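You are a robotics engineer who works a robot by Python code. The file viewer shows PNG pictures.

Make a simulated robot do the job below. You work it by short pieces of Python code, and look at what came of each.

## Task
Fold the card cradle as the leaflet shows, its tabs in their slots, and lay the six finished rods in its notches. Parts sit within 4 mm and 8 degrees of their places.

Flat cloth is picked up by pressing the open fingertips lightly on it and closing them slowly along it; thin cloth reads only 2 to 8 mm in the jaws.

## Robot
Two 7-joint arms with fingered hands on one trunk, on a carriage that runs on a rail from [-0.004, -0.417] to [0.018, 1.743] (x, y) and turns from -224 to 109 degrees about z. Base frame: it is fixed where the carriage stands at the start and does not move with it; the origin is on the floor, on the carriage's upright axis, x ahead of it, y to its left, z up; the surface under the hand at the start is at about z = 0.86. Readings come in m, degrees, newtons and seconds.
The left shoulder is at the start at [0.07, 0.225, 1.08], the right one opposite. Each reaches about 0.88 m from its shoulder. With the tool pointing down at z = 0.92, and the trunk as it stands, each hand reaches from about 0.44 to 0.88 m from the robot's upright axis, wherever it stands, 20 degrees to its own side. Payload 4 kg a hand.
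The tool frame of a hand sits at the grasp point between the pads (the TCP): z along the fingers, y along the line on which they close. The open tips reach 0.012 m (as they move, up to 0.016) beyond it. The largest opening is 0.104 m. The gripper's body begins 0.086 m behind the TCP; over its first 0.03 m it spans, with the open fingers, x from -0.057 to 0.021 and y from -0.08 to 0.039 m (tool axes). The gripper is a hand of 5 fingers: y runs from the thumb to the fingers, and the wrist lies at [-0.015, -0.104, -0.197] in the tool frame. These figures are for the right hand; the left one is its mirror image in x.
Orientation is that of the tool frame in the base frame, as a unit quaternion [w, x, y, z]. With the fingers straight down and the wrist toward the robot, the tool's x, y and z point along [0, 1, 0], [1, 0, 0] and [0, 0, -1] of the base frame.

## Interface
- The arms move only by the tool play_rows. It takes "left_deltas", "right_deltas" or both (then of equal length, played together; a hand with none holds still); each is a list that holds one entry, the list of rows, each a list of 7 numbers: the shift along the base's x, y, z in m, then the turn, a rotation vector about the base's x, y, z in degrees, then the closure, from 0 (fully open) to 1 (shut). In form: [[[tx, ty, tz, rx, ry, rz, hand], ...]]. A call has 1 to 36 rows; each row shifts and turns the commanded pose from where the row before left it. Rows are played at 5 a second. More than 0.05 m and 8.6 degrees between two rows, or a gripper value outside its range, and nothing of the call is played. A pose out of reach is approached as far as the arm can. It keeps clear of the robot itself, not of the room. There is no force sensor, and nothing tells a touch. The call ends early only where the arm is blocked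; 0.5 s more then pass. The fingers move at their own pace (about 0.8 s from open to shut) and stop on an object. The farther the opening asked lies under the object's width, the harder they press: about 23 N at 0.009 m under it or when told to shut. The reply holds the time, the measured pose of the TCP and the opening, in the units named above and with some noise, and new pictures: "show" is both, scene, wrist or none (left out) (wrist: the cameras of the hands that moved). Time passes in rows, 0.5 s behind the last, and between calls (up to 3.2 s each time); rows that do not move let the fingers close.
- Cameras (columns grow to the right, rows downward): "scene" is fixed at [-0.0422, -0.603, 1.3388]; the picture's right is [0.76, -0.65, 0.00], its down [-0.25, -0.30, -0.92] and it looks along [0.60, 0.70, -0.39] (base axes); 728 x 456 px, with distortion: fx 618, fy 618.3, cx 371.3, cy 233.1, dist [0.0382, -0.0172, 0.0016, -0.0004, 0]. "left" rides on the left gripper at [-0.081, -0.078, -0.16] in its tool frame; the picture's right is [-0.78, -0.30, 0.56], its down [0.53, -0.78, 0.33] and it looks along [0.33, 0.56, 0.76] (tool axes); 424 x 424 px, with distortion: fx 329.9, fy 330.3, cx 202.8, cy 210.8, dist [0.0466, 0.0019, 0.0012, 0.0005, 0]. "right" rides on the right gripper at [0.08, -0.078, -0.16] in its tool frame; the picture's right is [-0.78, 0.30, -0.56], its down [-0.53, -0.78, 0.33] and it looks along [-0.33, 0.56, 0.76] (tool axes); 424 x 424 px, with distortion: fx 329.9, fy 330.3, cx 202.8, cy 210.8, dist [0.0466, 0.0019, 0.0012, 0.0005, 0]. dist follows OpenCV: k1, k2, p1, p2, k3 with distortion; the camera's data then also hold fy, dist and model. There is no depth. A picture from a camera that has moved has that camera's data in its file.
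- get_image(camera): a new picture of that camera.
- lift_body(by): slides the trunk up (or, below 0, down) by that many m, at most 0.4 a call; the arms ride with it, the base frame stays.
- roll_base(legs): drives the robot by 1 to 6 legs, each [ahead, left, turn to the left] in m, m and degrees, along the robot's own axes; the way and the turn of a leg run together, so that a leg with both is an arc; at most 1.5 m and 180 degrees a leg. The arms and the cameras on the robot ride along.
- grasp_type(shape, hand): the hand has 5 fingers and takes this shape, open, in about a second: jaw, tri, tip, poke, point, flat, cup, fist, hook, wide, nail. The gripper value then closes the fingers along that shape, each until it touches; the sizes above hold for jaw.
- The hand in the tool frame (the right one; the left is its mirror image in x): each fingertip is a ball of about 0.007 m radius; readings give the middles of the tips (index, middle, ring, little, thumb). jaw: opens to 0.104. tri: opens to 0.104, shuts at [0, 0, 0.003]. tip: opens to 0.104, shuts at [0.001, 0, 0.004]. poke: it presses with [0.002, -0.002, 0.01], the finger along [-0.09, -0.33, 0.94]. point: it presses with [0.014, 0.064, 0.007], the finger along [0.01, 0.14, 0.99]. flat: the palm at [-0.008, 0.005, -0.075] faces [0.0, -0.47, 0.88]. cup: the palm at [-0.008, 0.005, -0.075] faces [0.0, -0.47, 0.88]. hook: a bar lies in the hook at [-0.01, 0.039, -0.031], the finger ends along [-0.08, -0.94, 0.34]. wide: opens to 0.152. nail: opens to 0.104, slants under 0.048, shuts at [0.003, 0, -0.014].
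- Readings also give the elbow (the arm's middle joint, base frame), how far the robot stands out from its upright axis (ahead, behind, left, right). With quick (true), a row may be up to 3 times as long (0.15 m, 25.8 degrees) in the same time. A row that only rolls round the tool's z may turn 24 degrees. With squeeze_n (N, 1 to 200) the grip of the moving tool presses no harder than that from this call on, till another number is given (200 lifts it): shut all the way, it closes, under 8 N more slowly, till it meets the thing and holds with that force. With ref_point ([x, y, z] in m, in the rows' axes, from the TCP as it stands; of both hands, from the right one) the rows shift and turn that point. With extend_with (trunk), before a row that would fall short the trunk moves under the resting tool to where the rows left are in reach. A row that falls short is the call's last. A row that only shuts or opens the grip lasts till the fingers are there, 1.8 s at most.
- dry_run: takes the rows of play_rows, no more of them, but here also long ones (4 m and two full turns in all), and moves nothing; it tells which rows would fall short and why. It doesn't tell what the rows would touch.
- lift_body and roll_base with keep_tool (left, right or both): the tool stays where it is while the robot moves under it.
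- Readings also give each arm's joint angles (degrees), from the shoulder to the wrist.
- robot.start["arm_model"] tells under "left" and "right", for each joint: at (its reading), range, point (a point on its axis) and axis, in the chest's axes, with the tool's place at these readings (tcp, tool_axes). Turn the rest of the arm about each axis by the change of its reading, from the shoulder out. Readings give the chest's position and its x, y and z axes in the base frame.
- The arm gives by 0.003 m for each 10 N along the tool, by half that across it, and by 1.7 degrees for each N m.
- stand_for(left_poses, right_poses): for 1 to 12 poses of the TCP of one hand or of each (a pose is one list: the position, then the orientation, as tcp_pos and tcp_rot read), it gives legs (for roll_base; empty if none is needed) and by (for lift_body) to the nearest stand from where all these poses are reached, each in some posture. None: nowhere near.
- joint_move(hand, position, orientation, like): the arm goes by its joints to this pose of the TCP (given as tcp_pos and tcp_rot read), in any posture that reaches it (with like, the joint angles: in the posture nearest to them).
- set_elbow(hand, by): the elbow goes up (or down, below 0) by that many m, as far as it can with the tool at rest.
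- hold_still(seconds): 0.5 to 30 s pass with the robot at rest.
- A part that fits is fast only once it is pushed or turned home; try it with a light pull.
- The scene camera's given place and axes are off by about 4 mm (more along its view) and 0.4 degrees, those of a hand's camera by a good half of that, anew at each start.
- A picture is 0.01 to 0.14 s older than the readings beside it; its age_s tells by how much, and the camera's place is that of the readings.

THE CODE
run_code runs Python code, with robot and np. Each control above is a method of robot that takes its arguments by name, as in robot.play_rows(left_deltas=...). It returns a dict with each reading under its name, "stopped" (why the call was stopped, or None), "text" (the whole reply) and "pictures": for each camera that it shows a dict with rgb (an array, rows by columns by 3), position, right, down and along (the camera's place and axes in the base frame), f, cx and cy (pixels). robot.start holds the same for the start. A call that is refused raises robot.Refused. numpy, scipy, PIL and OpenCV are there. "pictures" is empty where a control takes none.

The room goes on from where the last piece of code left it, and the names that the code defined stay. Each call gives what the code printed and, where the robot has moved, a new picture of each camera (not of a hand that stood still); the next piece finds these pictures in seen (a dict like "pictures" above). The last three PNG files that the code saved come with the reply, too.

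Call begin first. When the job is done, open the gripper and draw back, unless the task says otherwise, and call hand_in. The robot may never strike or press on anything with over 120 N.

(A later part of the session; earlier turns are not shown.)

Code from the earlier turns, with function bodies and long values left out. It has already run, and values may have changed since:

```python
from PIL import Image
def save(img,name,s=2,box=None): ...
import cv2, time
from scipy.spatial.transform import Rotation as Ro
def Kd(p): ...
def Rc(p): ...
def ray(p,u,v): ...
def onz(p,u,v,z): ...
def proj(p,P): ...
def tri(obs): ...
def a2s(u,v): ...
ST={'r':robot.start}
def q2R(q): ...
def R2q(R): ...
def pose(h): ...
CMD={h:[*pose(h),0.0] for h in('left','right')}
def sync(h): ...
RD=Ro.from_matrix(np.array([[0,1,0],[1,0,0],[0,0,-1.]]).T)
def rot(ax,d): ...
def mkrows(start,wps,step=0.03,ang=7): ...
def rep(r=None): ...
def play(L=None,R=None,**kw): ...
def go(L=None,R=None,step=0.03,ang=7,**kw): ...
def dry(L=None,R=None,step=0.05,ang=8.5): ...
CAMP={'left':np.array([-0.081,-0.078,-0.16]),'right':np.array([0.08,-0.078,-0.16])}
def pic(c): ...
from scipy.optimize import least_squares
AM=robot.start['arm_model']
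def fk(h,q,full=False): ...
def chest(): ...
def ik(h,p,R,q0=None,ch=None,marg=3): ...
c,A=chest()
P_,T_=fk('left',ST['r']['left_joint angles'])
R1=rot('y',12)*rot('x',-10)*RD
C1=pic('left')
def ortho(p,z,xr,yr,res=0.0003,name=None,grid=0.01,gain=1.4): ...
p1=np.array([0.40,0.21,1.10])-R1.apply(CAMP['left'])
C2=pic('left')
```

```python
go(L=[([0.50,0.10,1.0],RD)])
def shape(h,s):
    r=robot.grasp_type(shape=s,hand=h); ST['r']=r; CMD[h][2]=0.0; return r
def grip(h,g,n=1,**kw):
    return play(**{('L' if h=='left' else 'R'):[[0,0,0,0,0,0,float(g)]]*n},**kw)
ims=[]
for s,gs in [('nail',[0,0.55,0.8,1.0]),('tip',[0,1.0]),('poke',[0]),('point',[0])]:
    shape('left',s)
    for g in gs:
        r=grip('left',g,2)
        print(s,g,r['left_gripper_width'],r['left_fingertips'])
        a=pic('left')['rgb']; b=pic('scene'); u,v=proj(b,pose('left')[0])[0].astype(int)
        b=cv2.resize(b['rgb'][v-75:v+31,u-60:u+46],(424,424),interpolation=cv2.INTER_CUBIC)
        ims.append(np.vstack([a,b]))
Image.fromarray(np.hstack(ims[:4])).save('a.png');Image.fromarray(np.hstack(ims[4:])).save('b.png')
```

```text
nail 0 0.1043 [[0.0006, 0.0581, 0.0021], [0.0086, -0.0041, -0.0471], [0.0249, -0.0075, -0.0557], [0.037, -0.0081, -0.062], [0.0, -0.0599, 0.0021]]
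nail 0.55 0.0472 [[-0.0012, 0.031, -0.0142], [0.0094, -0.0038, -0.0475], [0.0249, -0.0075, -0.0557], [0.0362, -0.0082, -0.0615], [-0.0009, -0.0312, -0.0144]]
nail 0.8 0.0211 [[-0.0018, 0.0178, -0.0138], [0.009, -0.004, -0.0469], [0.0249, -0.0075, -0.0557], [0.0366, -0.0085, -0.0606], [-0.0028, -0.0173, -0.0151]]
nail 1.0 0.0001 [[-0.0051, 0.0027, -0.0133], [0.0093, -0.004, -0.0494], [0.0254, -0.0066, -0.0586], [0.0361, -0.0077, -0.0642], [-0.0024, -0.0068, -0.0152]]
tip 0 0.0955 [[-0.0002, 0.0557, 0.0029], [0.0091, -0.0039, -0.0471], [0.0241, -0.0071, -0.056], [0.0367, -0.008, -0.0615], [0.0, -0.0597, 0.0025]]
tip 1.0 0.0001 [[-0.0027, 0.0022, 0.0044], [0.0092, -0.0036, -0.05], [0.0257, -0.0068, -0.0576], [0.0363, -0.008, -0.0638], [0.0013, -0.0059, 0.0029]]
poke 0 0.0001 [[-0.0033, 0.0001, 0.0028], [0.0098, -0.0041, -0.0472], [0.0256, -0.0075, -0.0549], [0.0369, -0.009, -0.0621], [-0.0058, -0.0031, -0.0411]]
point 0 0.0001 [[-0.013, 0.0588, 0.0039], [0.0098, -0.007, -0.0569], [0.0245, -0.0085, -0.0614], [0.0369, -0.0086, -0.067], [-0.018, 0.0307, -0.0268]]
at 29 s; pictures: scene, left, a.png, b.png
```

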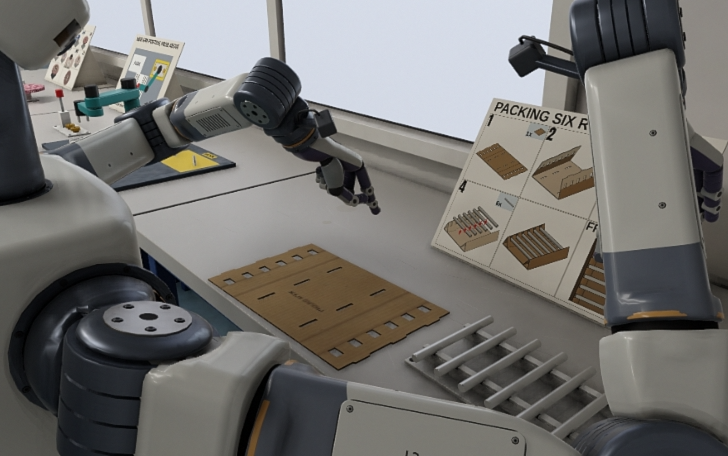

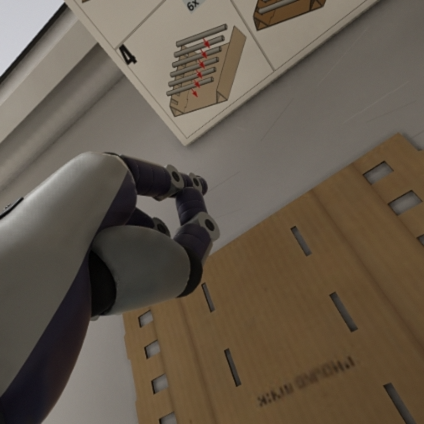

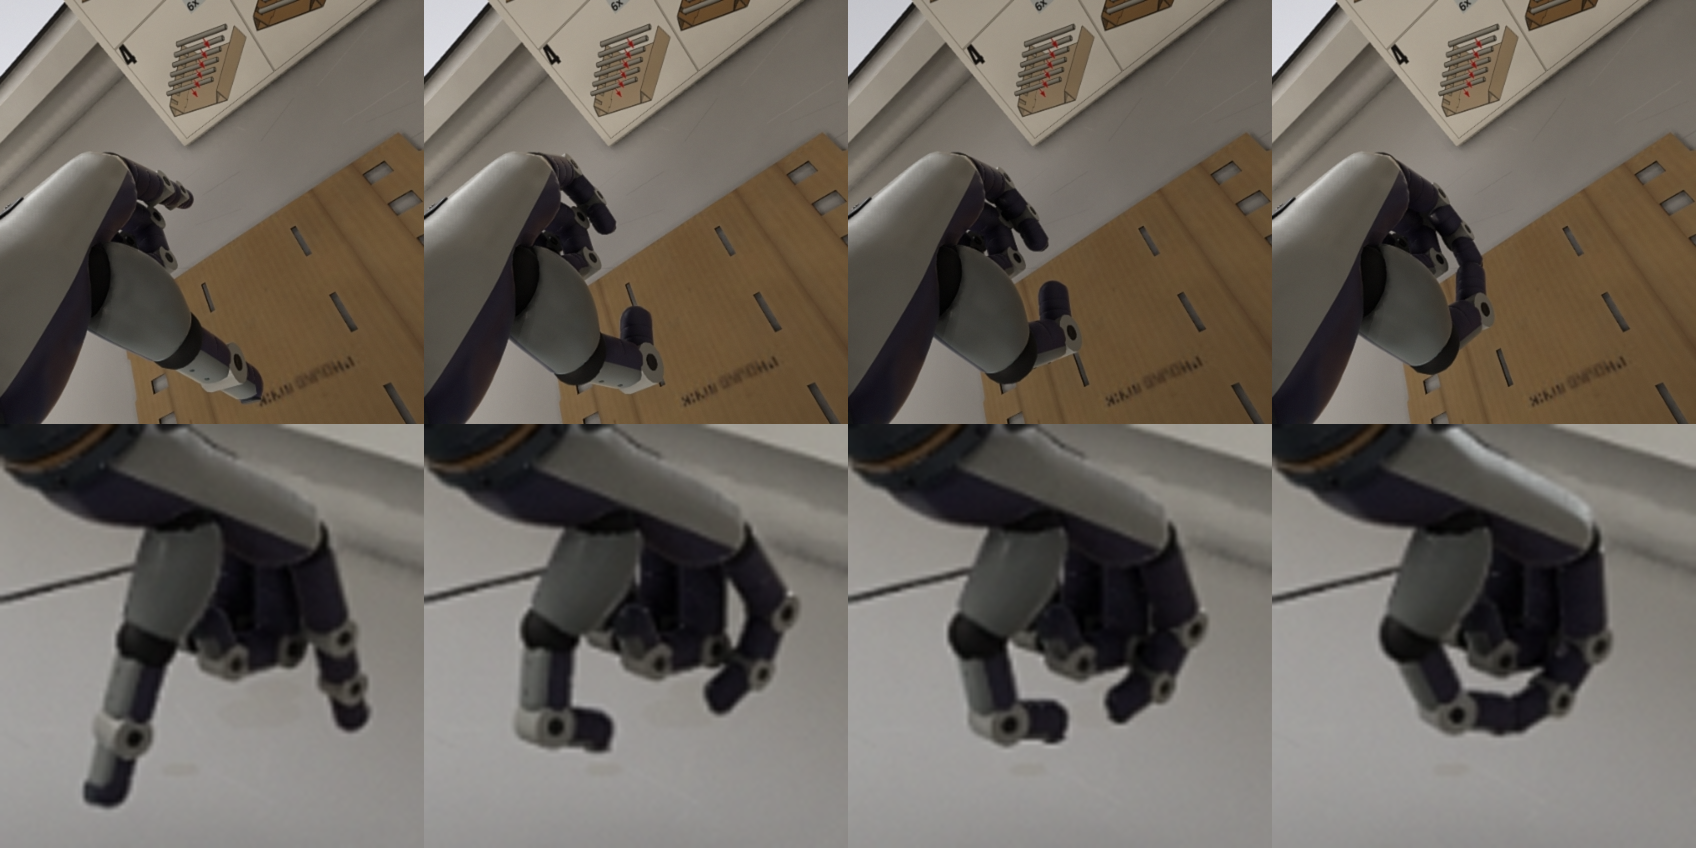

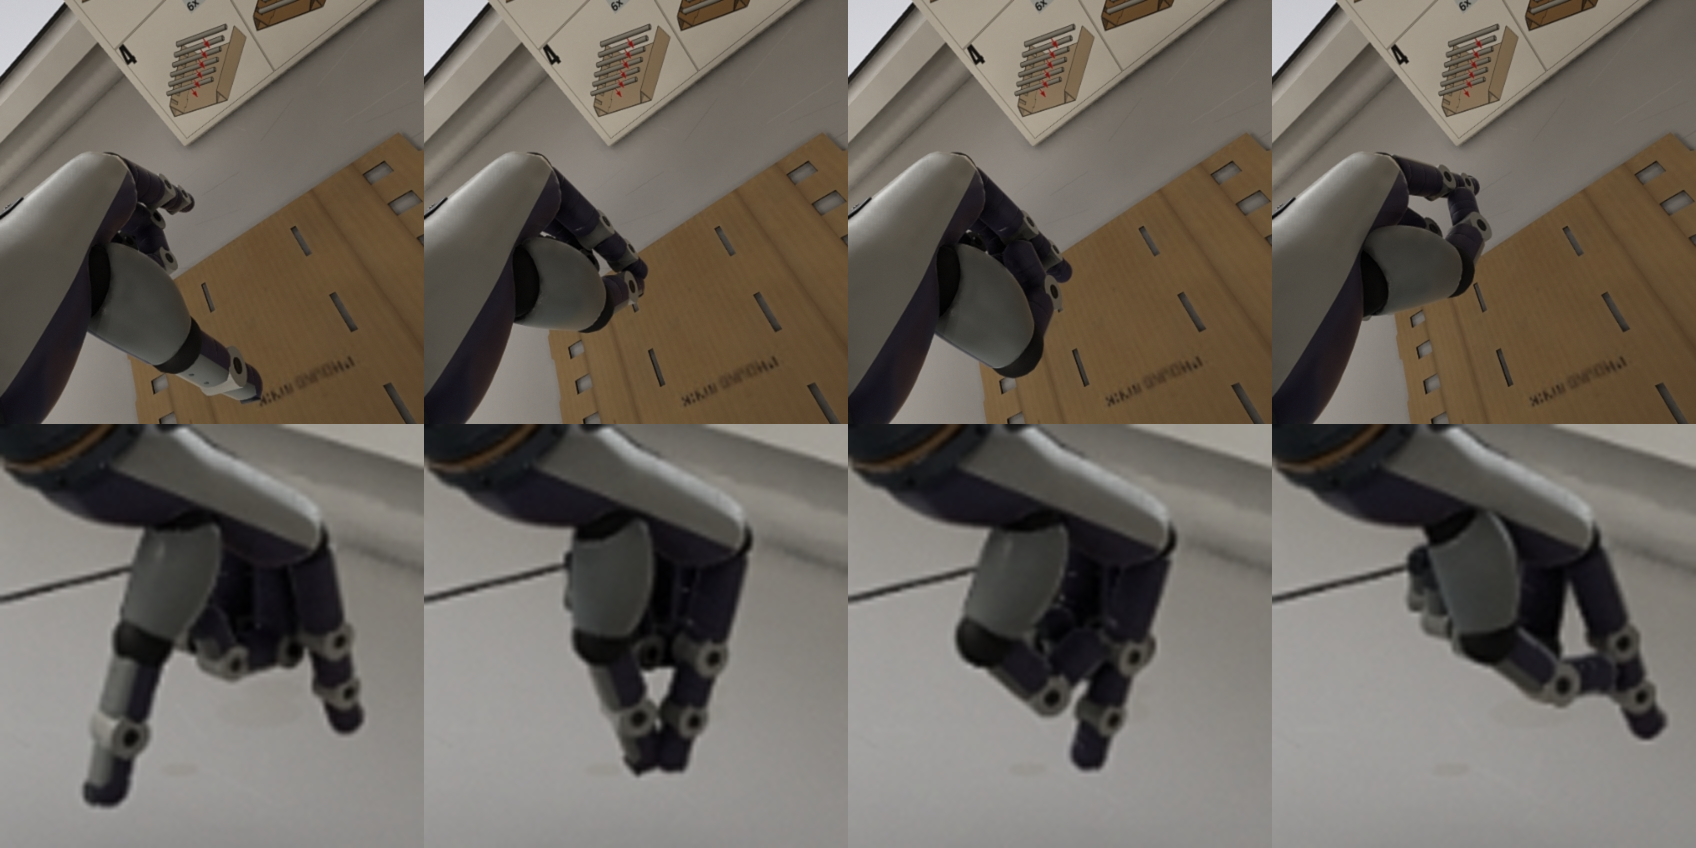

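```python
def chs(dz=0,by=0,hd=0): return (np.array([0.0102*by,by,1.0804+dz]),rot('z',hd).as_matrix())
RRn=rot('z',90)*RD; RLn=rot('z',-90)*RD
def ikb(h,p,R,ch,n=6,q0=None):
    rg=np.array(AM[h]['range']); out=[]
    rs=np.random.RandomState(0)
    for i in range(n):
        s=np.array(q0 if q0 is not None else ST['r'][h+'_joint angles']) if i==0 else rs.uniform(rg[:,0],rg[:,1])
        q,e=ik(h,p,R,s,ch); out.append((round(e,1),np.round(q).astype(int).tolist(),np.round(ch[1]@fk(h,q,True)[2][3]+ch[0],2).tolist()))
    return out
for dz in(0,0.1,0.2,0.3):
  for by in (0,0.12):
    ch=chs(dz,by)
    print(dz,by,'R',ikb('right',[0.405,-0.035,0.855],RRn,ch,1),ikb('right',[0.405,0.09,0.92],RRn,ch,1))
    print('      L',ikb('left',[0.50,0.17,0.872],rot('z',-45)*RD,ch,1))
```

```text
0 0 R [(np.float64(0.0), [50, 33, -49, 121, 80, -84, -18], [0.3, -0.4, 0.9])] [(np.float64(0.0), [75, 18, -67, 110, 83, -75, -2], [0.39, -0.31, 1.0])]
      L [(np.float64(0.0), [72, 60, -70, 119, 76, -61, 14], [0.25, 0.51, 1.03])]
0 0.12 R [(np.float64(0.0), [38, 49, -31, 123, 91, -87, -33], [0.23, -0.35, 0.91])] [(np.float64(0.0), [60, 32, -48, 121, 87, -87, -12], [0.34, -0.27, 0.95])]
      L [(np.float64(0.0), [76, 41, -76, 118, 64, -67, 32], [0.33, 0.55, 1.02])]
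0.1 0 R [(np.float64(0.0), [38, 33, -51, 116, 70, -77, -28], [0.26, -0.4, 0.96])] [(np.float64(0.0), [58, 18, -66, 110, 70, -74, -9], [0.35, -0.31, 1.01])]
      L [(np.float64(0.0), [59, 59, -73, 116, 64, -52, 13], [0.24, 0.51, 1.09])]
0.1 0.12 R [(np.float64(0.0), [32, 52, -42, 118, 85, -73, -43], [0.2, -0.37, 1.0])] [(np.float64(0.0), [45, 32, -49, 120, 75, -83, -21], [0.29, -0.27, 0.98])]
      L [(np.float64(0.0), [65, 41, -80, 114, 52, -59, 32], [0.32, 0.55, 1.07])]
0.2 0 R [(np.float64(0.0), [30, 33, -55, 107, 65, -66, -38], [0.23, -0.39, 1.03])] [(np.float64(0.0), [47, 18, -69, 104, 62, -67, -18], [0.32, -0.31, 1.06])]
      L [(np.float64(0.0), [41, 53, -65, 107, 55, -46, 7], [0.22, 0.49, 1.12])]
0.2 0.12 R [(np.float64(0.0), [24, 49, -47, 109, 79, -64, -53], [0.18, -0.35, 1.07])] [(np.float64(0.0), [35, 33, -54, 114, 67, -73, -30], [0.25, -0.28, 1.05])]
      L [(np.float64(0.0), [55, 38, -84, 105, 41, -49, 31], [0.3, 0.54, 1.12])]
0.3 0 R [(np.float64(0.0), [21, 26, -52, 92, 61, -60, -52], [0.19, -0.36, 1.09])] [(np.float64(0.0), [37, 16, -69, 92, 57, -59, -29], [0.27, -0.3, 1.12])]
      L [(np.float64(0.0), [42, 48, -79, 93, 50, -31, 8], [0.23, 0.46, 1.2])]
0.3 0.12 R [(np.float64(0.0), [14, 38, -41, 94, 73, -63, -67], [0.15, -0.31, 1.12])] [(np.float64(0.0), [27, 30, -55, 102, 63, -64, -42], [0.22, -0.26, 1.12])]
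      L [(np.float64(0.0), [53, 33, -96, 92, 33, -34, 37], [0.31, 0.52, 1.2])]
at 29 s; pictures: none, as the robot has not moved
```

```python
r=robot.lift_body(by=0.2); ST['r']=r; sync('left'); sync('right'); rep(); print(r['chest position'])
shape('right','nail'); shape('left','tip')
Rh=rot('z',-45)*RD
dry(L=[([0.50,0.2,1.0],Rh)],R=[([0.46,-0.30,1.12],rot('z',45)*RD),([0.46,-0.25,1.0],RRn)])
```

```text
left [0.501  0.1029 1.1969] err mm [0. 0. 0.] deg [0. 0. 0.] w 0.0001 J [91.1, 37.6, -69.5, 120.8, 64.4, -101.2, 75.6]
right [ 0.5209 -0.3457  1.3017] err mm [0. 0. 0.] deg [0. 0. 0.] w 0.1034 J [74.7, 53.9, -25.4, 105.6, 66.0, -113.1, 30.1]
t 31.8 stopped None
[0.0001, 0.0005, 1.281]
Traceback (most recent call last):
  File "code11", line 5, in <module>
    dry(L=[([0.50,0.2,1.0],Rh)],R=[([0.46,-0.30,1.12],rot('z',45)*RD),([0.46,-0.25,1.0],RRn)])
    ~~~^^^^^^^^^^^^^^^^^^^^^^^^^^^^^^^^^^^^^^^^^^^^^^^^^^^^^^^^^^^^^^^^^^^^^^^^^^^^^^^^^^^^^^^
  File "code3", line 48, in dry
    r=robot.dry_run(**a); print(r['text'])
Refused: give rows for one hand, or as many for the one as for the other
at 34 s; pictures: scene, right, left
```

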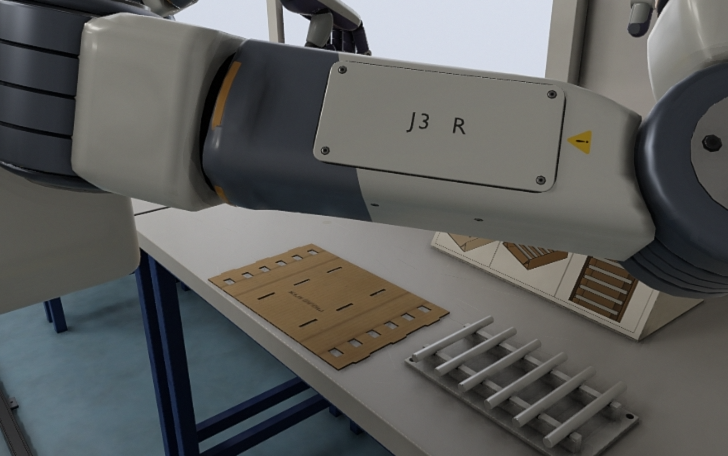

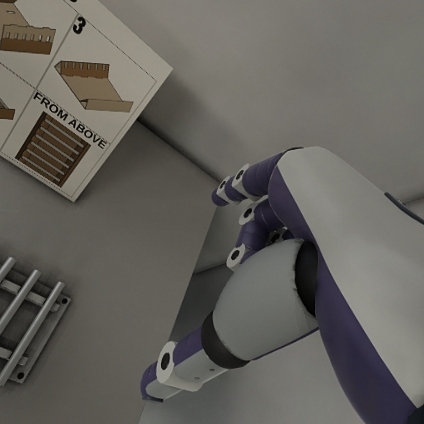

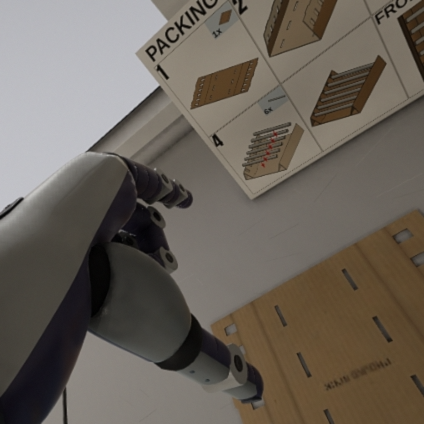

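```python
def dry(L=None,R=None):
    a={}
    for h,x in(('left',L),('right',R)):
        if x: a[h+'_deltas']=mkrows(CMD[h],x,10,360)
    n=max(len(v) for v in a.values())
    a={k:[v+[[0,0,0,0,0,0,v[-1][6]]]*(n-len(v))] for k,v in a.items()}
    r=robot.dry_run(**a); print(r['text']); return r
CAL={'left':[pic('left')],'right':[pic('right')]}
S1=pic('scene')
Lw=[([0.50,0.16,1.1],rot('z',-20)*RD),([0.50,0.22,1.0],Rh)];Rw=[([0.48,-0.30,1.15],rot('z',45)*RD),([0.47,-0.22,1.0],RRn)]
r=dry(L=Lw,R=Rw)
if 'every row is in reach' in r['text']:
    go(L=Lw,R=Rw); rep()
    CAL['left'].append(pic('left'));CAL['right'].append(pic('right'))
```

```text
every row is in reach
left fingertips at the last pose, as now bent (base frame): [[0.541, 0.177, 0.999], [0.502, 0.228, 1.048], [0.511, 0.242, 1.056], [0.518, 0.25, 1.063], [0.456, 0.261, 0.999]]
right fingertips at the last pose, as now bent (base frame): [[0.469, -0.163, 0.998], [0.478, -0.225, 1.047], [0.494, -0.228, 1.056], [0.505, -0.229, 1.061], [0.469, -0.281, 0.998]]
left [0.4966 0.2192 1.0002] err mm [-3.4 -0.8  0.2] deg [-0.3  0.   0. ] w 0.0976 J [65.8, 67.3, -76.7, 116.6, 74.9, -48.8, 4.9]
right [ 0.4708 -0.2203  1.0015] err mm [ 0.8 -0.3  1.5] deg [-0.2 -0.1  0.1] w 0.0978 J [38.8, 51.9, -35.3, 104.9, 93.6, -83.9, -52.9]
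t 40.8 stopped None
at 42 s; pictures: scene, right, left
```

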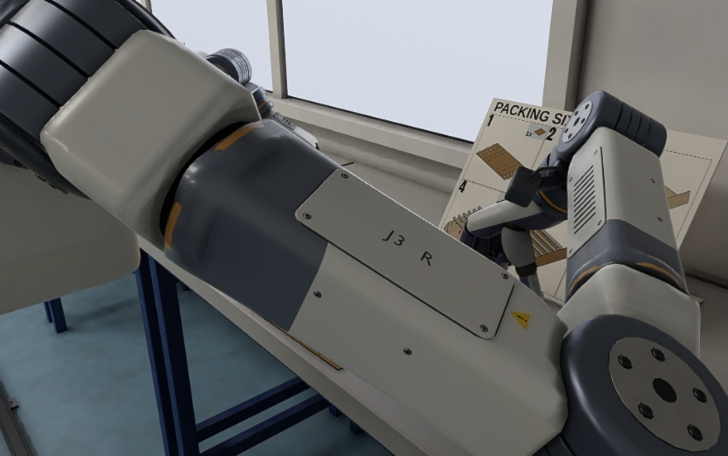

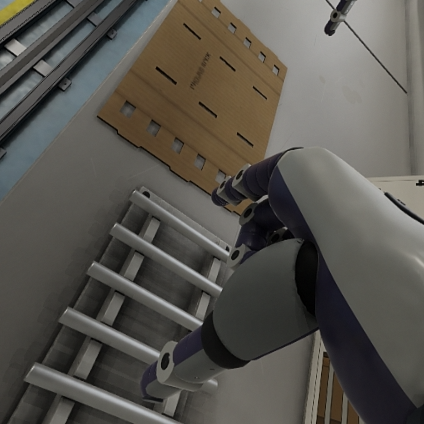

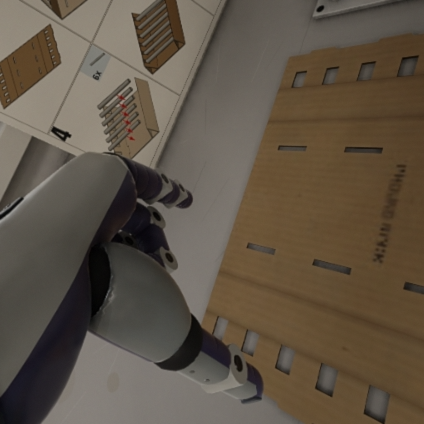

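```python
def snap(h):
    r=robot.get_image(camera=h); p=dict(r['pictures'][h]); p['h']=h
    if h!='scene':
        rr=r if (h+'_tcp_pos') in r else ST['r']
        p['tcp']=np.array(rr[h+'_tcp_pos']); p['rot']=q2R(rr[h+'_tcp_rot'])
    return p
r=robot.get_image(camera='left'); print(r.keys())
V={'left':[C1,C2]+CAL['left'],'right':[CAL['right'][1]]}
for p,R in [([0.50,0.27,0.96],rot('z',-90)*RD),([0.47,0.30,0.96],rot('z',-70)*rot('y',15)*RD),([0.56,0.22,0.97],rot('z',-50)*rot('y',10)*RD),([0.48,0.2,0.97],rot('z',10)*rot('y',10)*RD)]:
    go(L=[(p,R)]); V['left'].append(snap('left')); print(pose('left')[0]-p)
go(L=[([0.50,0.33,1.02],Rh)])
for p,R in [([0.52,-0.06,0.96],RRn),([0.54,0.02,0.97],rot('z',60)*rot('y',10)*RD),([0.47,0.0,0.98],rot('z',10)*rot('y',10)*RD),([0.47,-0.06,0.97],rot('z',70)*rot('y',15)*RD),([0.45,-0.08,0.95],RRn)]:
    go(R=[(p,R)]); V['right'].append(snap('right')); print(pose('right')[0]-p)
rep()
def tile(ps,name,n=4,s=1):
    ims=[cv2.resize(p['rgb'] if isinstance(p,dict) else p,(int(424*s),int(424*s))) for p in ps]
    while len(ims)%n: ims.append(ims[0]*0)
    Image.fromarray(np.vstack([np.hstack(ims[i:i+n]) for i in range(0,len(ims),n)])).save(name)
tile(V['left'][4:]+V['right'][1:5],'a.png')
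```

```text
dict_keys(['stopped', 'text', 'taken', 'pictures'])
[-0.0021 -0.0015  0.    ]
[-0.0031 -0.0008  0.0026]
[-0.0016 -0.0009  0.0029]
[-0.002   0.0007  0.0012]
[ 0.0031 -0.0011 -0.0014]
[-0.0009  0.0007  0.0017]
[ 0.0005 -0.0021  0.0016]
[-0.0009 -0.002  -0.0002]
[ 0.0015 -0.0014  0.    ]
left [0.4991 0.3291 1.0202] err mm [-0.9 -0.9  0.2] deg [-0.1 -0.   0. ] w 0.0976 J [65.3, 78.7, -73.0, 108.9, 95.2, -49.2, -20.0]
right [ 0.4515 -0.0814  0.95  ] err mm [ 1.5 -1.4  0. ] deg [ 0.1 -0.2  0.1] w 0.0978 J [38.9, 37.0, -47.3, 108.4, 77.0, -76.4, -38.8]
t 65.9 stopped None
at 66 s; pictures: scene, right, left, a.png
```

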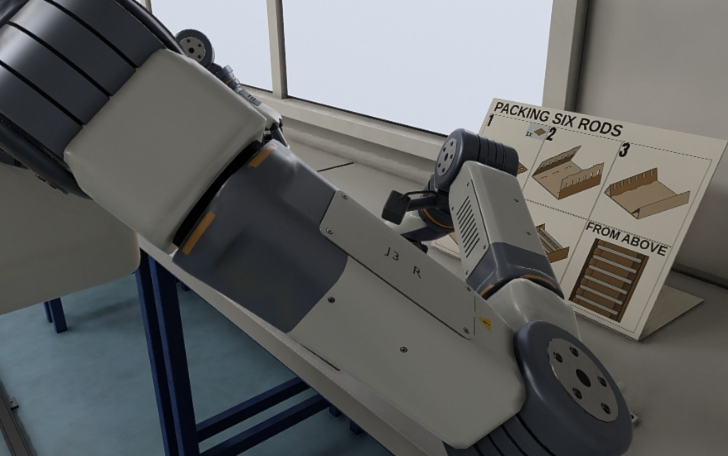

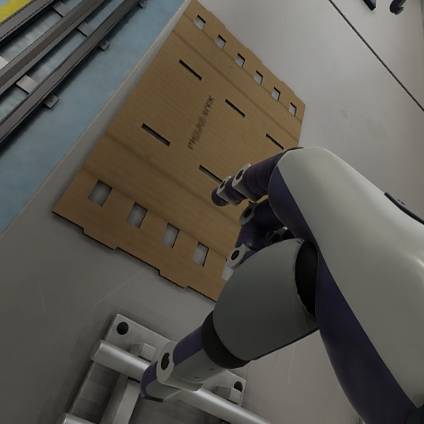

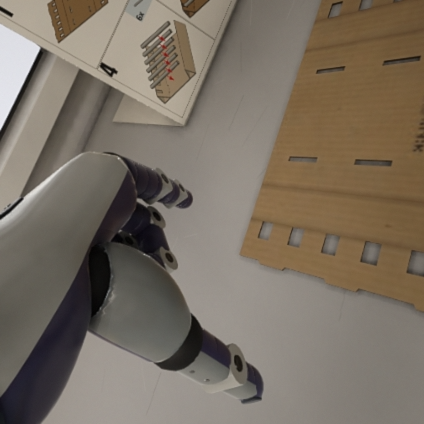

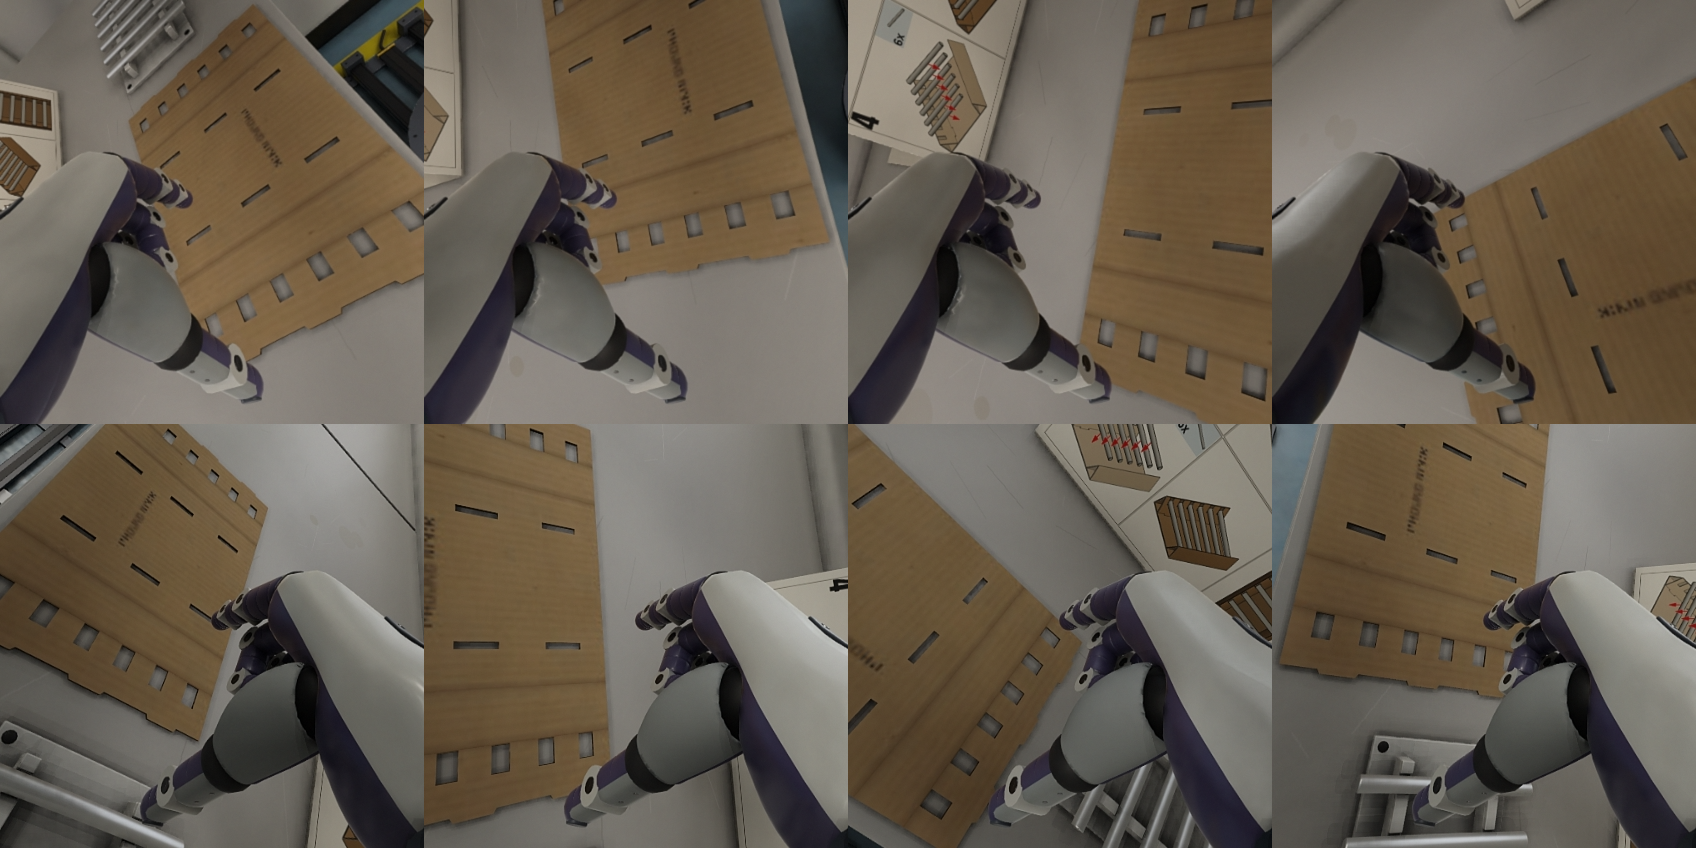

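```python
from scipy import ndimage as ni
# card frame: u along creases (x), v across (y), origin base centre
feat=[('s',i,s) for s in(-1,1) for i in(-1,0,1)]+[('n',i,s) for s in(-1,1) for i in(-2.5,-1.5,-.5,.5,1.5,2.5)]
def fpos(f,g):
    return np.array([f[1]*g[0]*(2 if f[0]=='s' else 1),f[2]*(g[1] if f[0]=='s' else g[2]),0])
def c2w(c,P): return rot('z',c[3]).apply(P)+np.array(c[:3])
g0=[0.0347,0.0565,0.143]; c0=[0.474,0.122,0.862,1.2]
def brown(im):
    im=im.astype(float); return (im[...,0]-im[...,2])/(im.sum(-1)+30)
def holes(p,c):
    res=0.0004; xr=(c[0]-0.13,c[0]+0.13); yr=(c[1]-0.19,c[1]+0.19)
    o=ortho(p,c[2],xr,yr,res,grid=None,gain=1); b=brown(o); lum=o.astype(float).sum(-1)
    ref=np.median(lum[b>0.13]) if (b>0.13).any() else 1
    m=(b<0.095)|(lum<0.62*ref); lab,n=ni.label(m); out=[]
    for k in range(1,n+1):
        I,J=np.nonzero(lab==k); a=len(I)*res*res*1e6
        if not 120<a<330 or lum[I,J].min()==0: continue
        X=np.array([xr[1]-I.mean()*res,yr[1]-J.mean()*res,c[2]])
        d=[np.linalg.norm(c2w(c,fpos(f,g0))-X) for f in feat]; j=int(np.argmin(d))
        ok=(feat[j][0]=='s' and np.ptp(I)*res>0.028 and np.ptp(J)*res<0.009) or (feat[j][0]=='n' and 0.011<np.ptp(I)*res<0.016 and 0.017<np.ptp(J)*res<0.023)
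        if d[j]<0.009 and ok: out.append((j,proj(p,X)[0]))
    return out
OB=[(h,p,holes(p,c0)) for h in V for p in V[h]]+[('scene',S1,holes(S1,c0))]
print([len(o[2]) for o in OB])
def corr(p,d):
    q=dict(p); R=Rc(p); R2=R@Ro.from_rotvec(d[3:6],degrees=True).as_matrix()
    q['position']=np.array(p['position'])+R@np.array(d[:3])/1000; q['right'],q['down'],q['along']=R2.T; return q
HI={'left':7,'right':13,'scene':19}
def resid(x,sep=False):
    rs=[]
    for h,p,ob in OB:
        if not ob: continue
        q=corr(p,x[HI[h]:HI[h]+6]); Pw=np.array([c2w(x[:4],fpos(feat[j],x[4:7])) for j,_ in ob])
        rs.append(proj(q,Pw)-np.array([uv for _,uv in ob]))
    if sep: return rs
    pr=np.r_[x[7:10]/2.5,x[10:13]/.25,x[13:16]/2.5,x[16:19]/.25,x[19:22]/4,x[22:25]/.4]
    return np.r_[np.vstack(rs).ravel(),pr*1.5]
x0=np.r_[c0,g0,np.zeros(18)]
s=least_squares(resid,x0,x_scale=np.r_[[1e-3]*3,1,[1e-3]*3,[1]*18],loss='soft_l1'); X=s.x
print(X[:7]);print(X[7:].reshape(3,6))
for r in resid(X,True): print(len(r),r.mean(0).round(2),r.std(0).round(2))
```

```text
[8, 7, 5, 10, 15, 10, 9, 7, 14, 8, 9, 9, 10, 9, 0]
[0.4736 0.1225 0.8638 0.9701 0.035  0.0563 0.1428]
[[-0.4969  0.8877 -3.705   0.1921  0.0517  0.2644]
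 [ 0.6307 -0.7213 -1.1229 -0.3507  0.2025  0.216 ]
 [ 0.      0.      0.      0.      0.      0.    ]]
8 [-0.49 -0.61] [0.32 0.18]
7 [-0.04  0.63] [0.25 0.5 ]
5 [-0.14 -0.19] [0.18 0.36]
10 [0.9  0.27] [0.25 0.17]
15 [-0.35  0.04] [0.43 0.29]
10 [-0.03  0.58] [0.45 0.16]
9 [ 0.65 -1.3 ] [0.35 0.51]
7 [-0.48  0.35] [0.19 0.51]
14 [-0.35  0.1 ] [0.4  0.21]
8 [ 0.37 -0.05] [0.28 0.13]
9 [-1.32  0.35] [0.32 0.14]
9 [ 0.64 -0.84] [0.34 0.25]
10 [-0.1   0.11] [0.3  0.13]
9 [0.95 0.19] [0.2  0.26]
at 66 s; pictures: none, as the robot has not moved
```

```python
CORR={'left':X[7:13].copy(),'right':X[13:19].copy(),'scene':np.zeros(6)}
def cam(h,p=None):
    p=p or robot.get_image(camera=h)['pictures'][h]
    q=corr(p,CORR[h]); q['h']=h; return q
CARD=X[:4].copy()
def tipw(h,i=0):
    p,R=pose(h); return p+R.apply(ST['r'][h+'_fingertips'][i])
shape('left','poke')
go(L=[([0.50,0.19,0.92],Rh),([0.50,0.185,0.885],Rh)])
for z in np.arange(0.880,0.8695,-0.001):
    go(L=[([0.50,0.185,z],Rh)]); print(round(z,4),pose('left')[0],ST['r']['left_fingertips'][0],tipw('left'))
```

```text
0.88 [0.4979 0.1838 0.8815] [-0.0024, 0.0001, 0.0032] [0.4963 0.182  0.8783]
0.879 [0.4984 0.1854 0.8805] [-0.0024, 0.0001, 0.0032] [0.4968 0.1836 0.8773]
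0.878 [0.4979 0.1833 0.8797] [-0.0024, 0.0001, 0.0032] [0.4963 0.1815 0.8765]
0.877 [0.4988 0.1827 0.8794] [-0.0024, 0.0001, 0.0032] [0.4972 0.1809 0.8762]
0.876 [0.4982 0.1832 0.8782] [-0.0024, 0.0001, 0.0032] [0.4966 0.1814 0.875 ]
0.875 [0.4992 0.1832 0.8784] [-0.0024, 0.0001, 0.0032] [0.4976 0.1814 0.8752]
0.874 [0.4977 0.1841 0.8758] [-0.0024, 0.0001, 0.0032] [0.4961 0.1823 0.8726]
0.873 [0.4982 0.1825 0.8736] [-0.0024, 0.0001, 0.0032] [0.4966 0.1807 0.8704]
0.872 [0.4964 0.1835 0.8737] [-0.0024, 0.0001, 0.0032] [0.4948 0.1817 0.8705]
0.871 [0.4966 0.1834 0.8736] [-0.0024, 0.0001, 0.0032] [0.495  0.1816 0.8704]
0.87 [0.4969 0.1835 0.8738] [-0.0038, -0.0002, 0.0036] [0.4941 0.1809 0.8702]
at 80 s; pictures: scene, left
```

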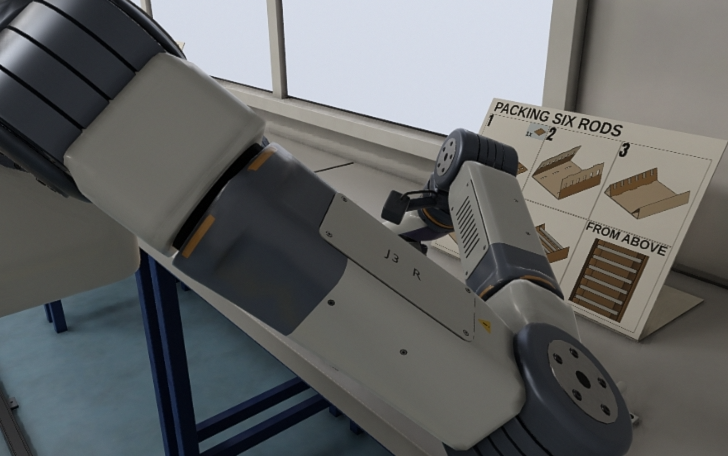

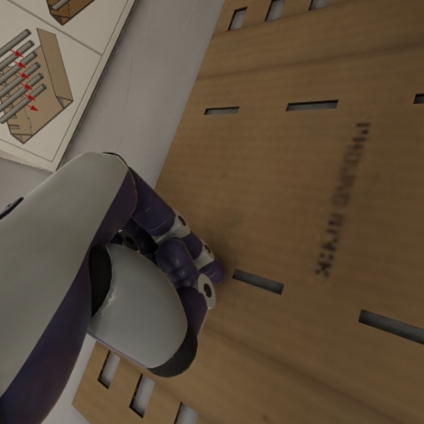

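```python
go(L=[([0.50,0.185,0.868],Rh)]); print(pose('left')[0],ST['r']['left_fingertips'][0])
Rw=[([0.407,-0.04,0.92],RRn,0.55),([0.407,-0.04,0.868],RRn,0.55)]
r=dry(R=Rw)
go(R=Rw); rep()
for z in np.arange(0.862,0.8505,-0.002):
    go(R=[([0.407,-0.04,z],RRn)]); f=ST['r']['right_fingertips']; print(round(z,4),pose('right')[0],f[0],f[4],tipw('right'),tipw('right',4))
save(pic('right')['rgb'],'a.png',4,(80,180,330,424))
```

```text
[0.4965 0.1835 0.8737] [-0.0024, -0.0001, 0.0023]
every row is in reach
right fingertips at the last pose, as now bent (base frame): [[0.406, 0.017, 0.867], [0.415, -0.045, 0.916], [0.431, -0.048, 0.925], [0.442, -0.049, 0.93], [0.406, -0.101, 0.867]]
left [0.4983 0.1822 0.8739] err mm [-1.7 -2.8  5.9] deg [-0.2 -0.3  0. ] w 0.0001 J [55.7, 57.3, -84.2, 107.5, 57.0, -36.9, 12.7]
right [ 0.4076 -0.042   0.8675] err mm [ 0.6 -2.  -0.5] deg [ 0.1 -0.2  0.1] w 0.0447 J [30.5, 33.7, -53.9, 108.2, 66.2, -67.7, -37.9]
t 84.3 stopped None
0.862 [ 0.4089 -0.0424  0.8609] [0.0003, 0.0305, -0.0139] [0.0011, -0.0314, -0.0141] [ 0.4085 -0.0119  0.8748] [ 0.4078 -0.0738  0.875 ]
0.86 [ 0.4058 -0.0433  0.8603] [0.0003, 0.0305, -0.0139] [0.0011, -0.0314, -0.0141] [ 0.4054 -0.0128  0.8742] [ 0.4047 -0.0747  0.8744]
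0.858 [ 0.4062 -0.0396  0.8576] [0.0003, 0.0305, -0.0139] [0.0011, -0.0314, -0.0141] [ 0.4058 -0.0091  0.8715] [ 0.4051 -0.071   0.8717]
0.856 [ 0.4064 -0.0414  0.8566] [0.0003, 0.0305, -0.0139] [0.0011, -0.0314, -0.0141] [ 0.406  -0.0109  0.8706] [ 0.4053 -0.0728  0.8706]
0.854 [ 0.4068 -0.0406  0.8561] [0.0012, 0.0301, -0.0156] [0.0011, -0.0314, -0.0141] [ 0.4056 -0.0105  0.8717] [ 0.4057 -0.072   0.8702]
0.852 [ 0.4066 -0.0404  0.8565] [0.0005, 0.0302, -0.0143] [0.0011, -0.0314, -0.0141] [ 0.406  -0.0102  0.8709] [ 0.4056 -0.0718  0.8705]
at 89 s; pictures: scene, right, a.png
```

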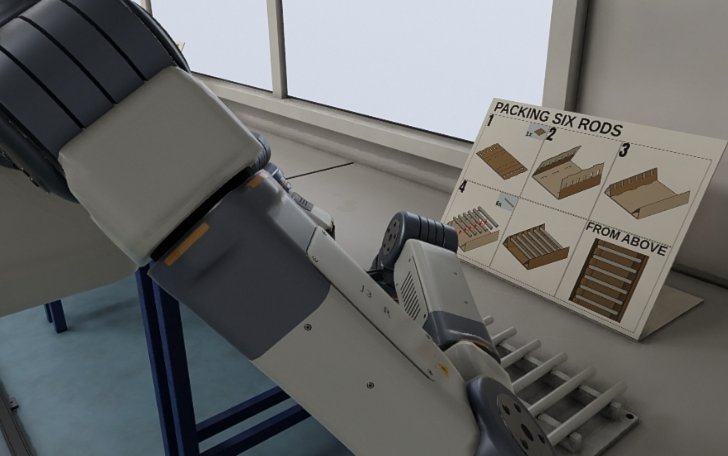

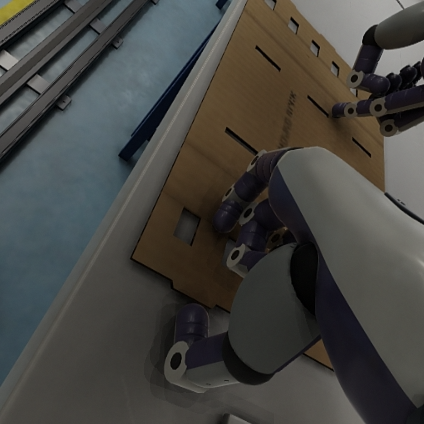

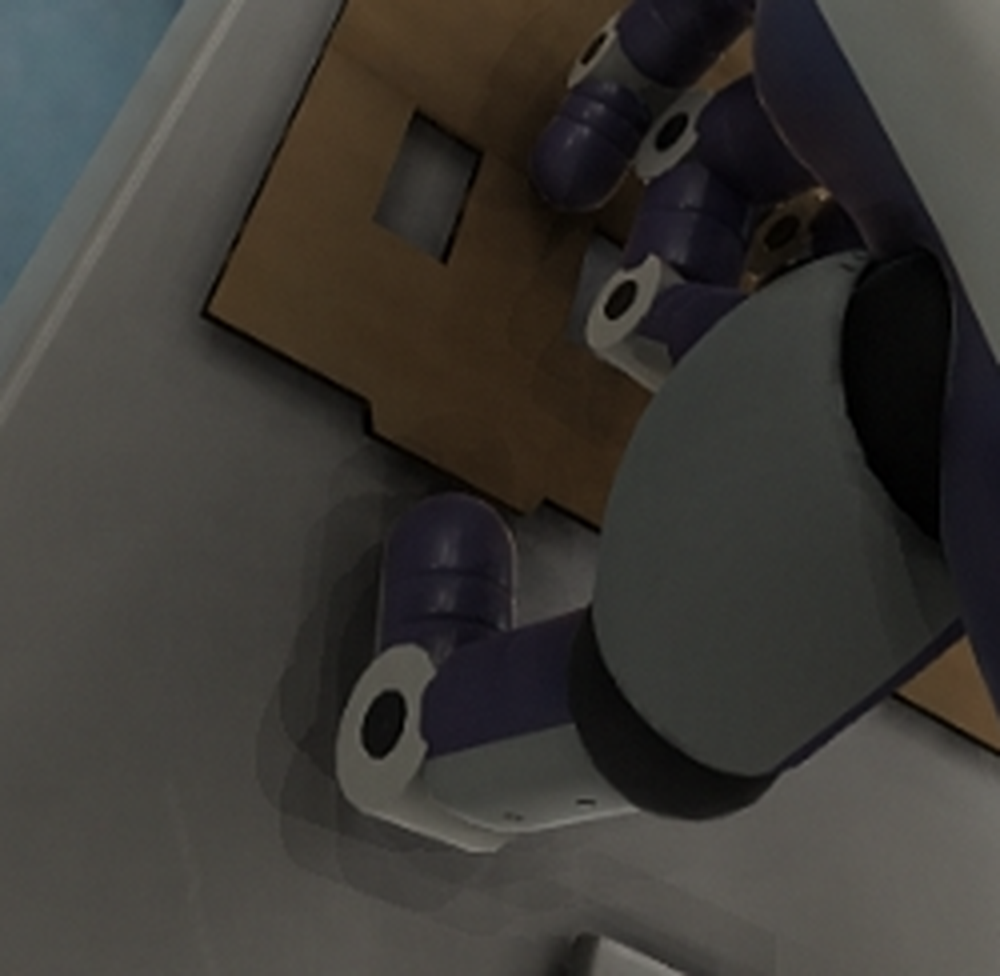

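```python
def fr(h='right'):
    f=ST['r'][h+'_fingertips']; print(h[0],'cmd',CMD[h][0],'meas',pose(h)[0],'ix',f[0],'th',f[4],'W',tipw(h),tipw(h,4),ST['r'][h+'_gripper_width'])
Rt=rot('x',5)*RRn
go(R=[([0.407,-0.038,0.858],Rt)]); fr()
for z in (0.855,0.853,0.851,0.849):
    go(R=[([0.407,-0.038,z],Rt)]); fr()
save(pic('right')['rgb'],'a.png',4,(80,180,330,424))
```

```text
r cmd [ 0.407 -0.038  0.858] meas [ 0.407  -0.0409  0.8583] ix [0.0008, 0.0308, -0.0131] th [0.0011, -0.0314, -0.0141] W [ 0.4062 -0.0114  0.8741] [ 0.4059 -0.0734  0.8696] 0.0477
r cmd [ 0.407 -0.038  0.855] meas [ 0.4064 -0.0399  0.8575] ix [0.0008, 0.0308, -0.0131] th [0.0011, -0.0314, -0.0141] W [ 0.4056 -0.0104  0.8733] [ 0.4053 -0.0724  0.8688] 0.0475
r cmd [ 0.407 -0.038  0.853] meas [ 0.4067 -0.0391  0.8562] ix [0.0008, 0.0308, -0.0131] th [0.0012, -0.0316, -0.0147] W [ 0.4058 -0.0095  0.8719] [ 0.4054 -0.0718  0.8681] 0.0472
r cmd [ 0.407 -0.038  0.851] meas [ 0.4066 -0.0394  0.856 ] ix [0.0008, 0.0308, -0.0131] th [0.0012, -0.0316, -0.0147] W [ 0.4057 -0.0098  0.8716] [ 0.4053 -0.0721  0.868 ] 0.0469
r cmd [ 0.407 -0.038  0.849] meas [ 0.4068 -0.0394  0.8559] ix [0.0008, 0.0308, -0.0131] th [0.0012, -0.0316, -0.0147] W [ 0.4059 -0.0098  0.8715] [ 0.4055 -0.0721  0.8679] 0.0469
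at 92 s; pictures: scene, right, a.png
```

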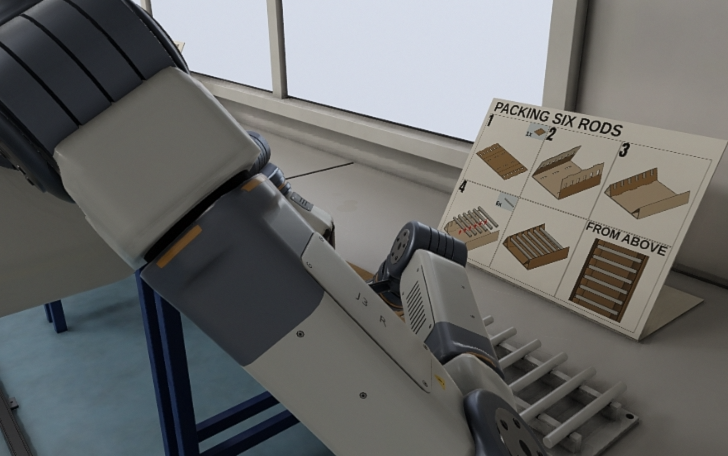

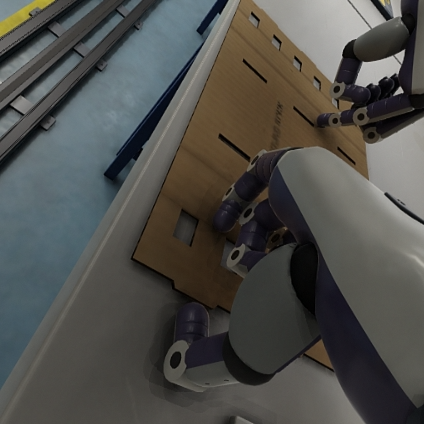

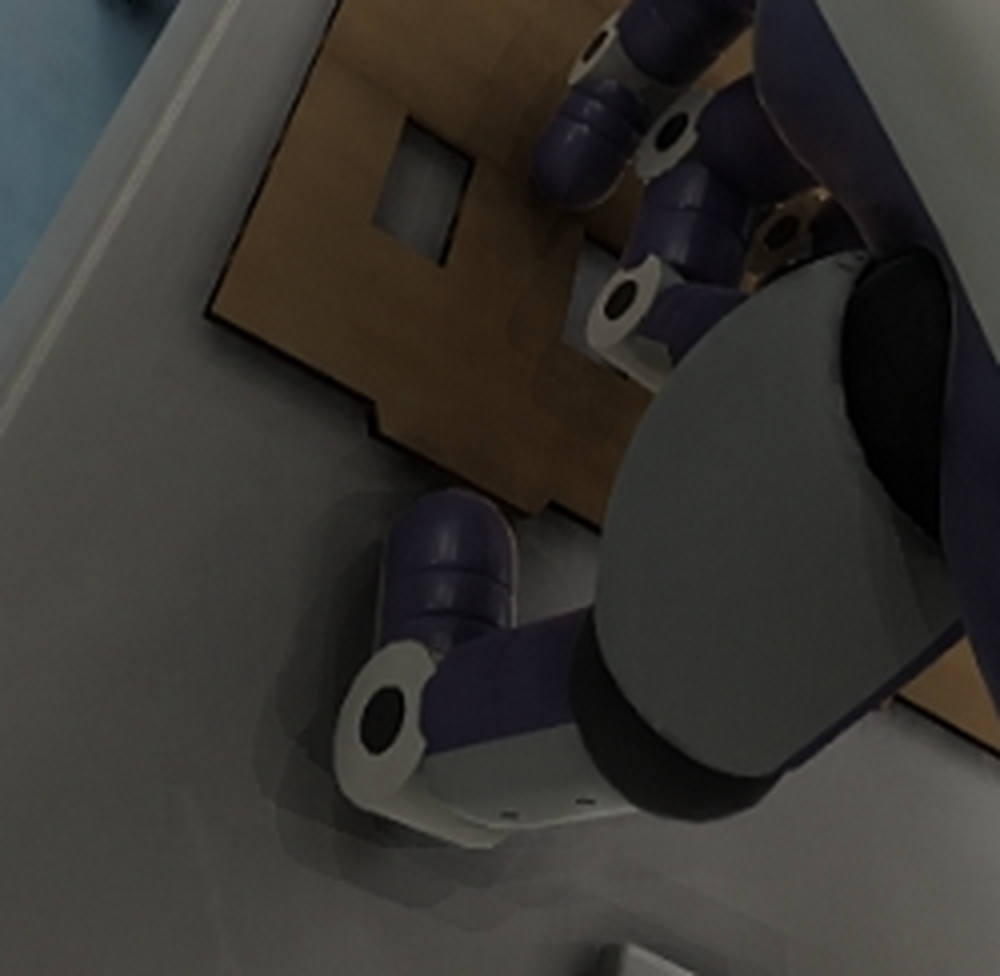

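```python
go(R=[([0.407,-0.038,0.853],Rt)]); fr()
ims=[]
for g in (0.65,0.75,0.85):
    grip('right',g,2,squeeze_n=8); fr(); ims.append(pic('right')['rgb'][180:424,80:330])
save(np.hstack(ims),'a.png',2.4)
```

```text
r cmd [ 0.407 -0.038  0.853] meas [ 0.4071 -0.0385  0.8568] ix [0.0008, 0.0308, -0.0131] th [0.0014, -0.0315, -0.0137] W [ 0.4063 -0.0089  0.8724] [ 0.4057 -0.071   0.8678] 0.0486
r cmd [ 0.407 -0.038  0.853] meas [ 0.4071 -0.0388  0.8545] ix [0.0016, 0.0253, -0.0137] th [0.0011, -0.0253, -0.0144] W [ 0.4055 -0.0148  0.8704] [ 0.4061 -0.0653  0.8666] 0.0356
r cmd [ 0.407 -0.038  0.853] meas [ 0.4063 -0.0395  0.8534] ix [0.0015, 0.0194, -0.0145] th [0.0021, -0.0199, -0.0149] W [ 0.4048 -0.0215  0.8696] [ 0.4042 -0.0607  0.8665] 0.0248
r cmd [ 0.407 -0.038  0.853] meas [ 0.4077 -0.0409  0.8527] ix [0.0044, 0.011, -0.0161] th [0.0039, -0.0148, -0.0159] W [ 0.4033 -0.0314  0.8697] [ 0.4038 -0.057   0.8672] 0.0135
at 96 s; pictures: scene, right, a.png
```

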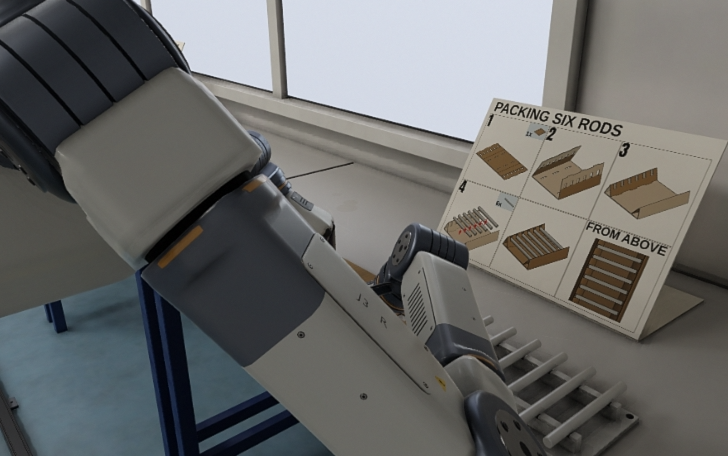

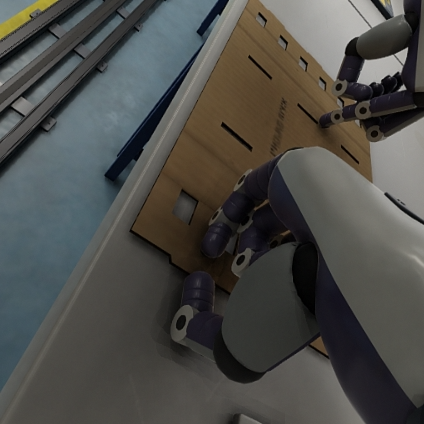

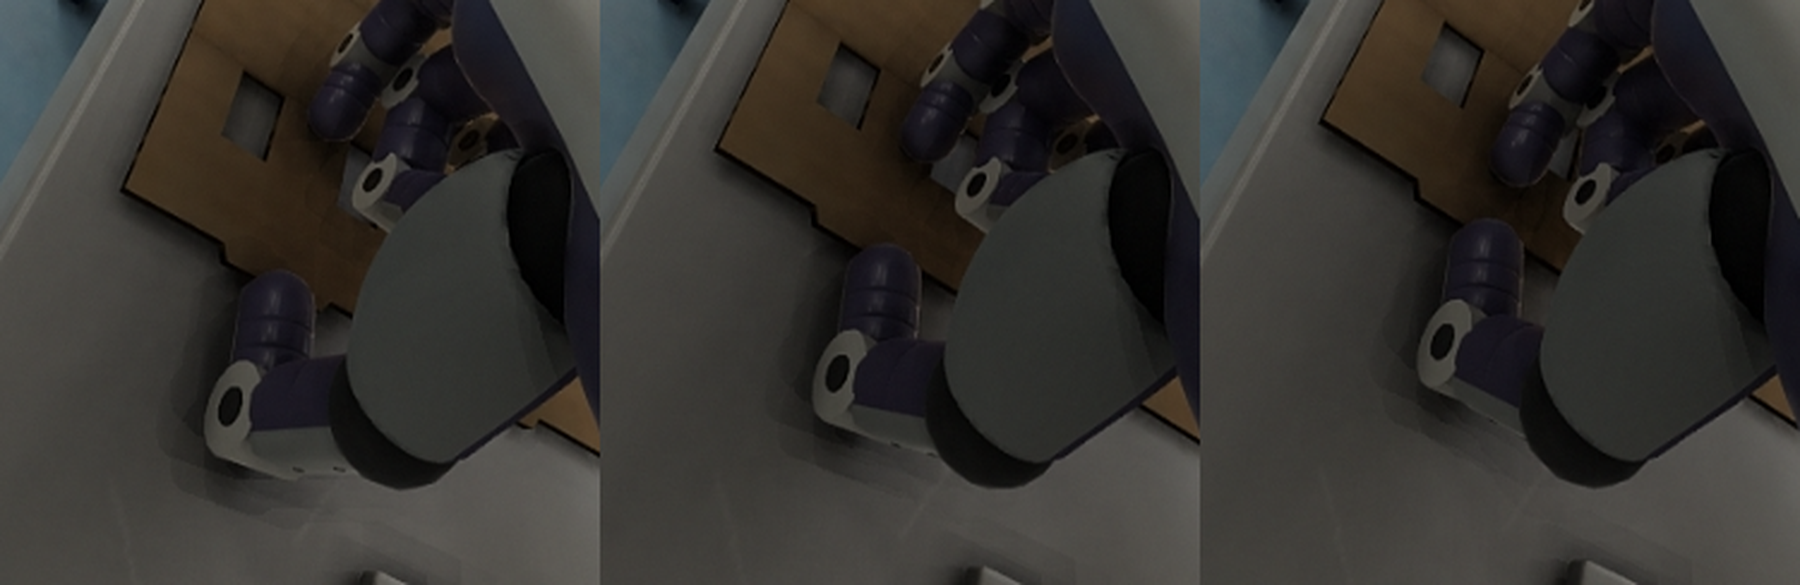

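```python
ims=[]
for z in (0.858,0.865):
    go(R=[([0.407,-0.038,z],Rt)]); fr(); ims.append(pic('right')['rgb'][180:424,80:330])
save(np.hstack(ims),'a.png',3)
save(pic('left')['rgb'],'b.png',2)
```

```text
r cmd [ 0.407 -0.038  0.858] meas [ 0.406  -0.0384  0.8602] ix [0.003, 0.0143, -0.0131] th [0.0034, -0.0156, -0.015] W [ 0.403  -0.0253  0.8745] [ 0.4026 -0.0553  0.8737] 0.0156
r cmd [ 0.407 -0.038  0.865] meas [ 0.406  -0.0393  0.8661] ix [0.003, 0.0143, -0.0131] th [0.0034, -0.0156, -0.015] W [ 0.403  -0.0262  0.8804] [ 0.4026 -0.0562  0.8796] 0.0156
at 98 s; pictures: scene, right, a.png, b.png
```

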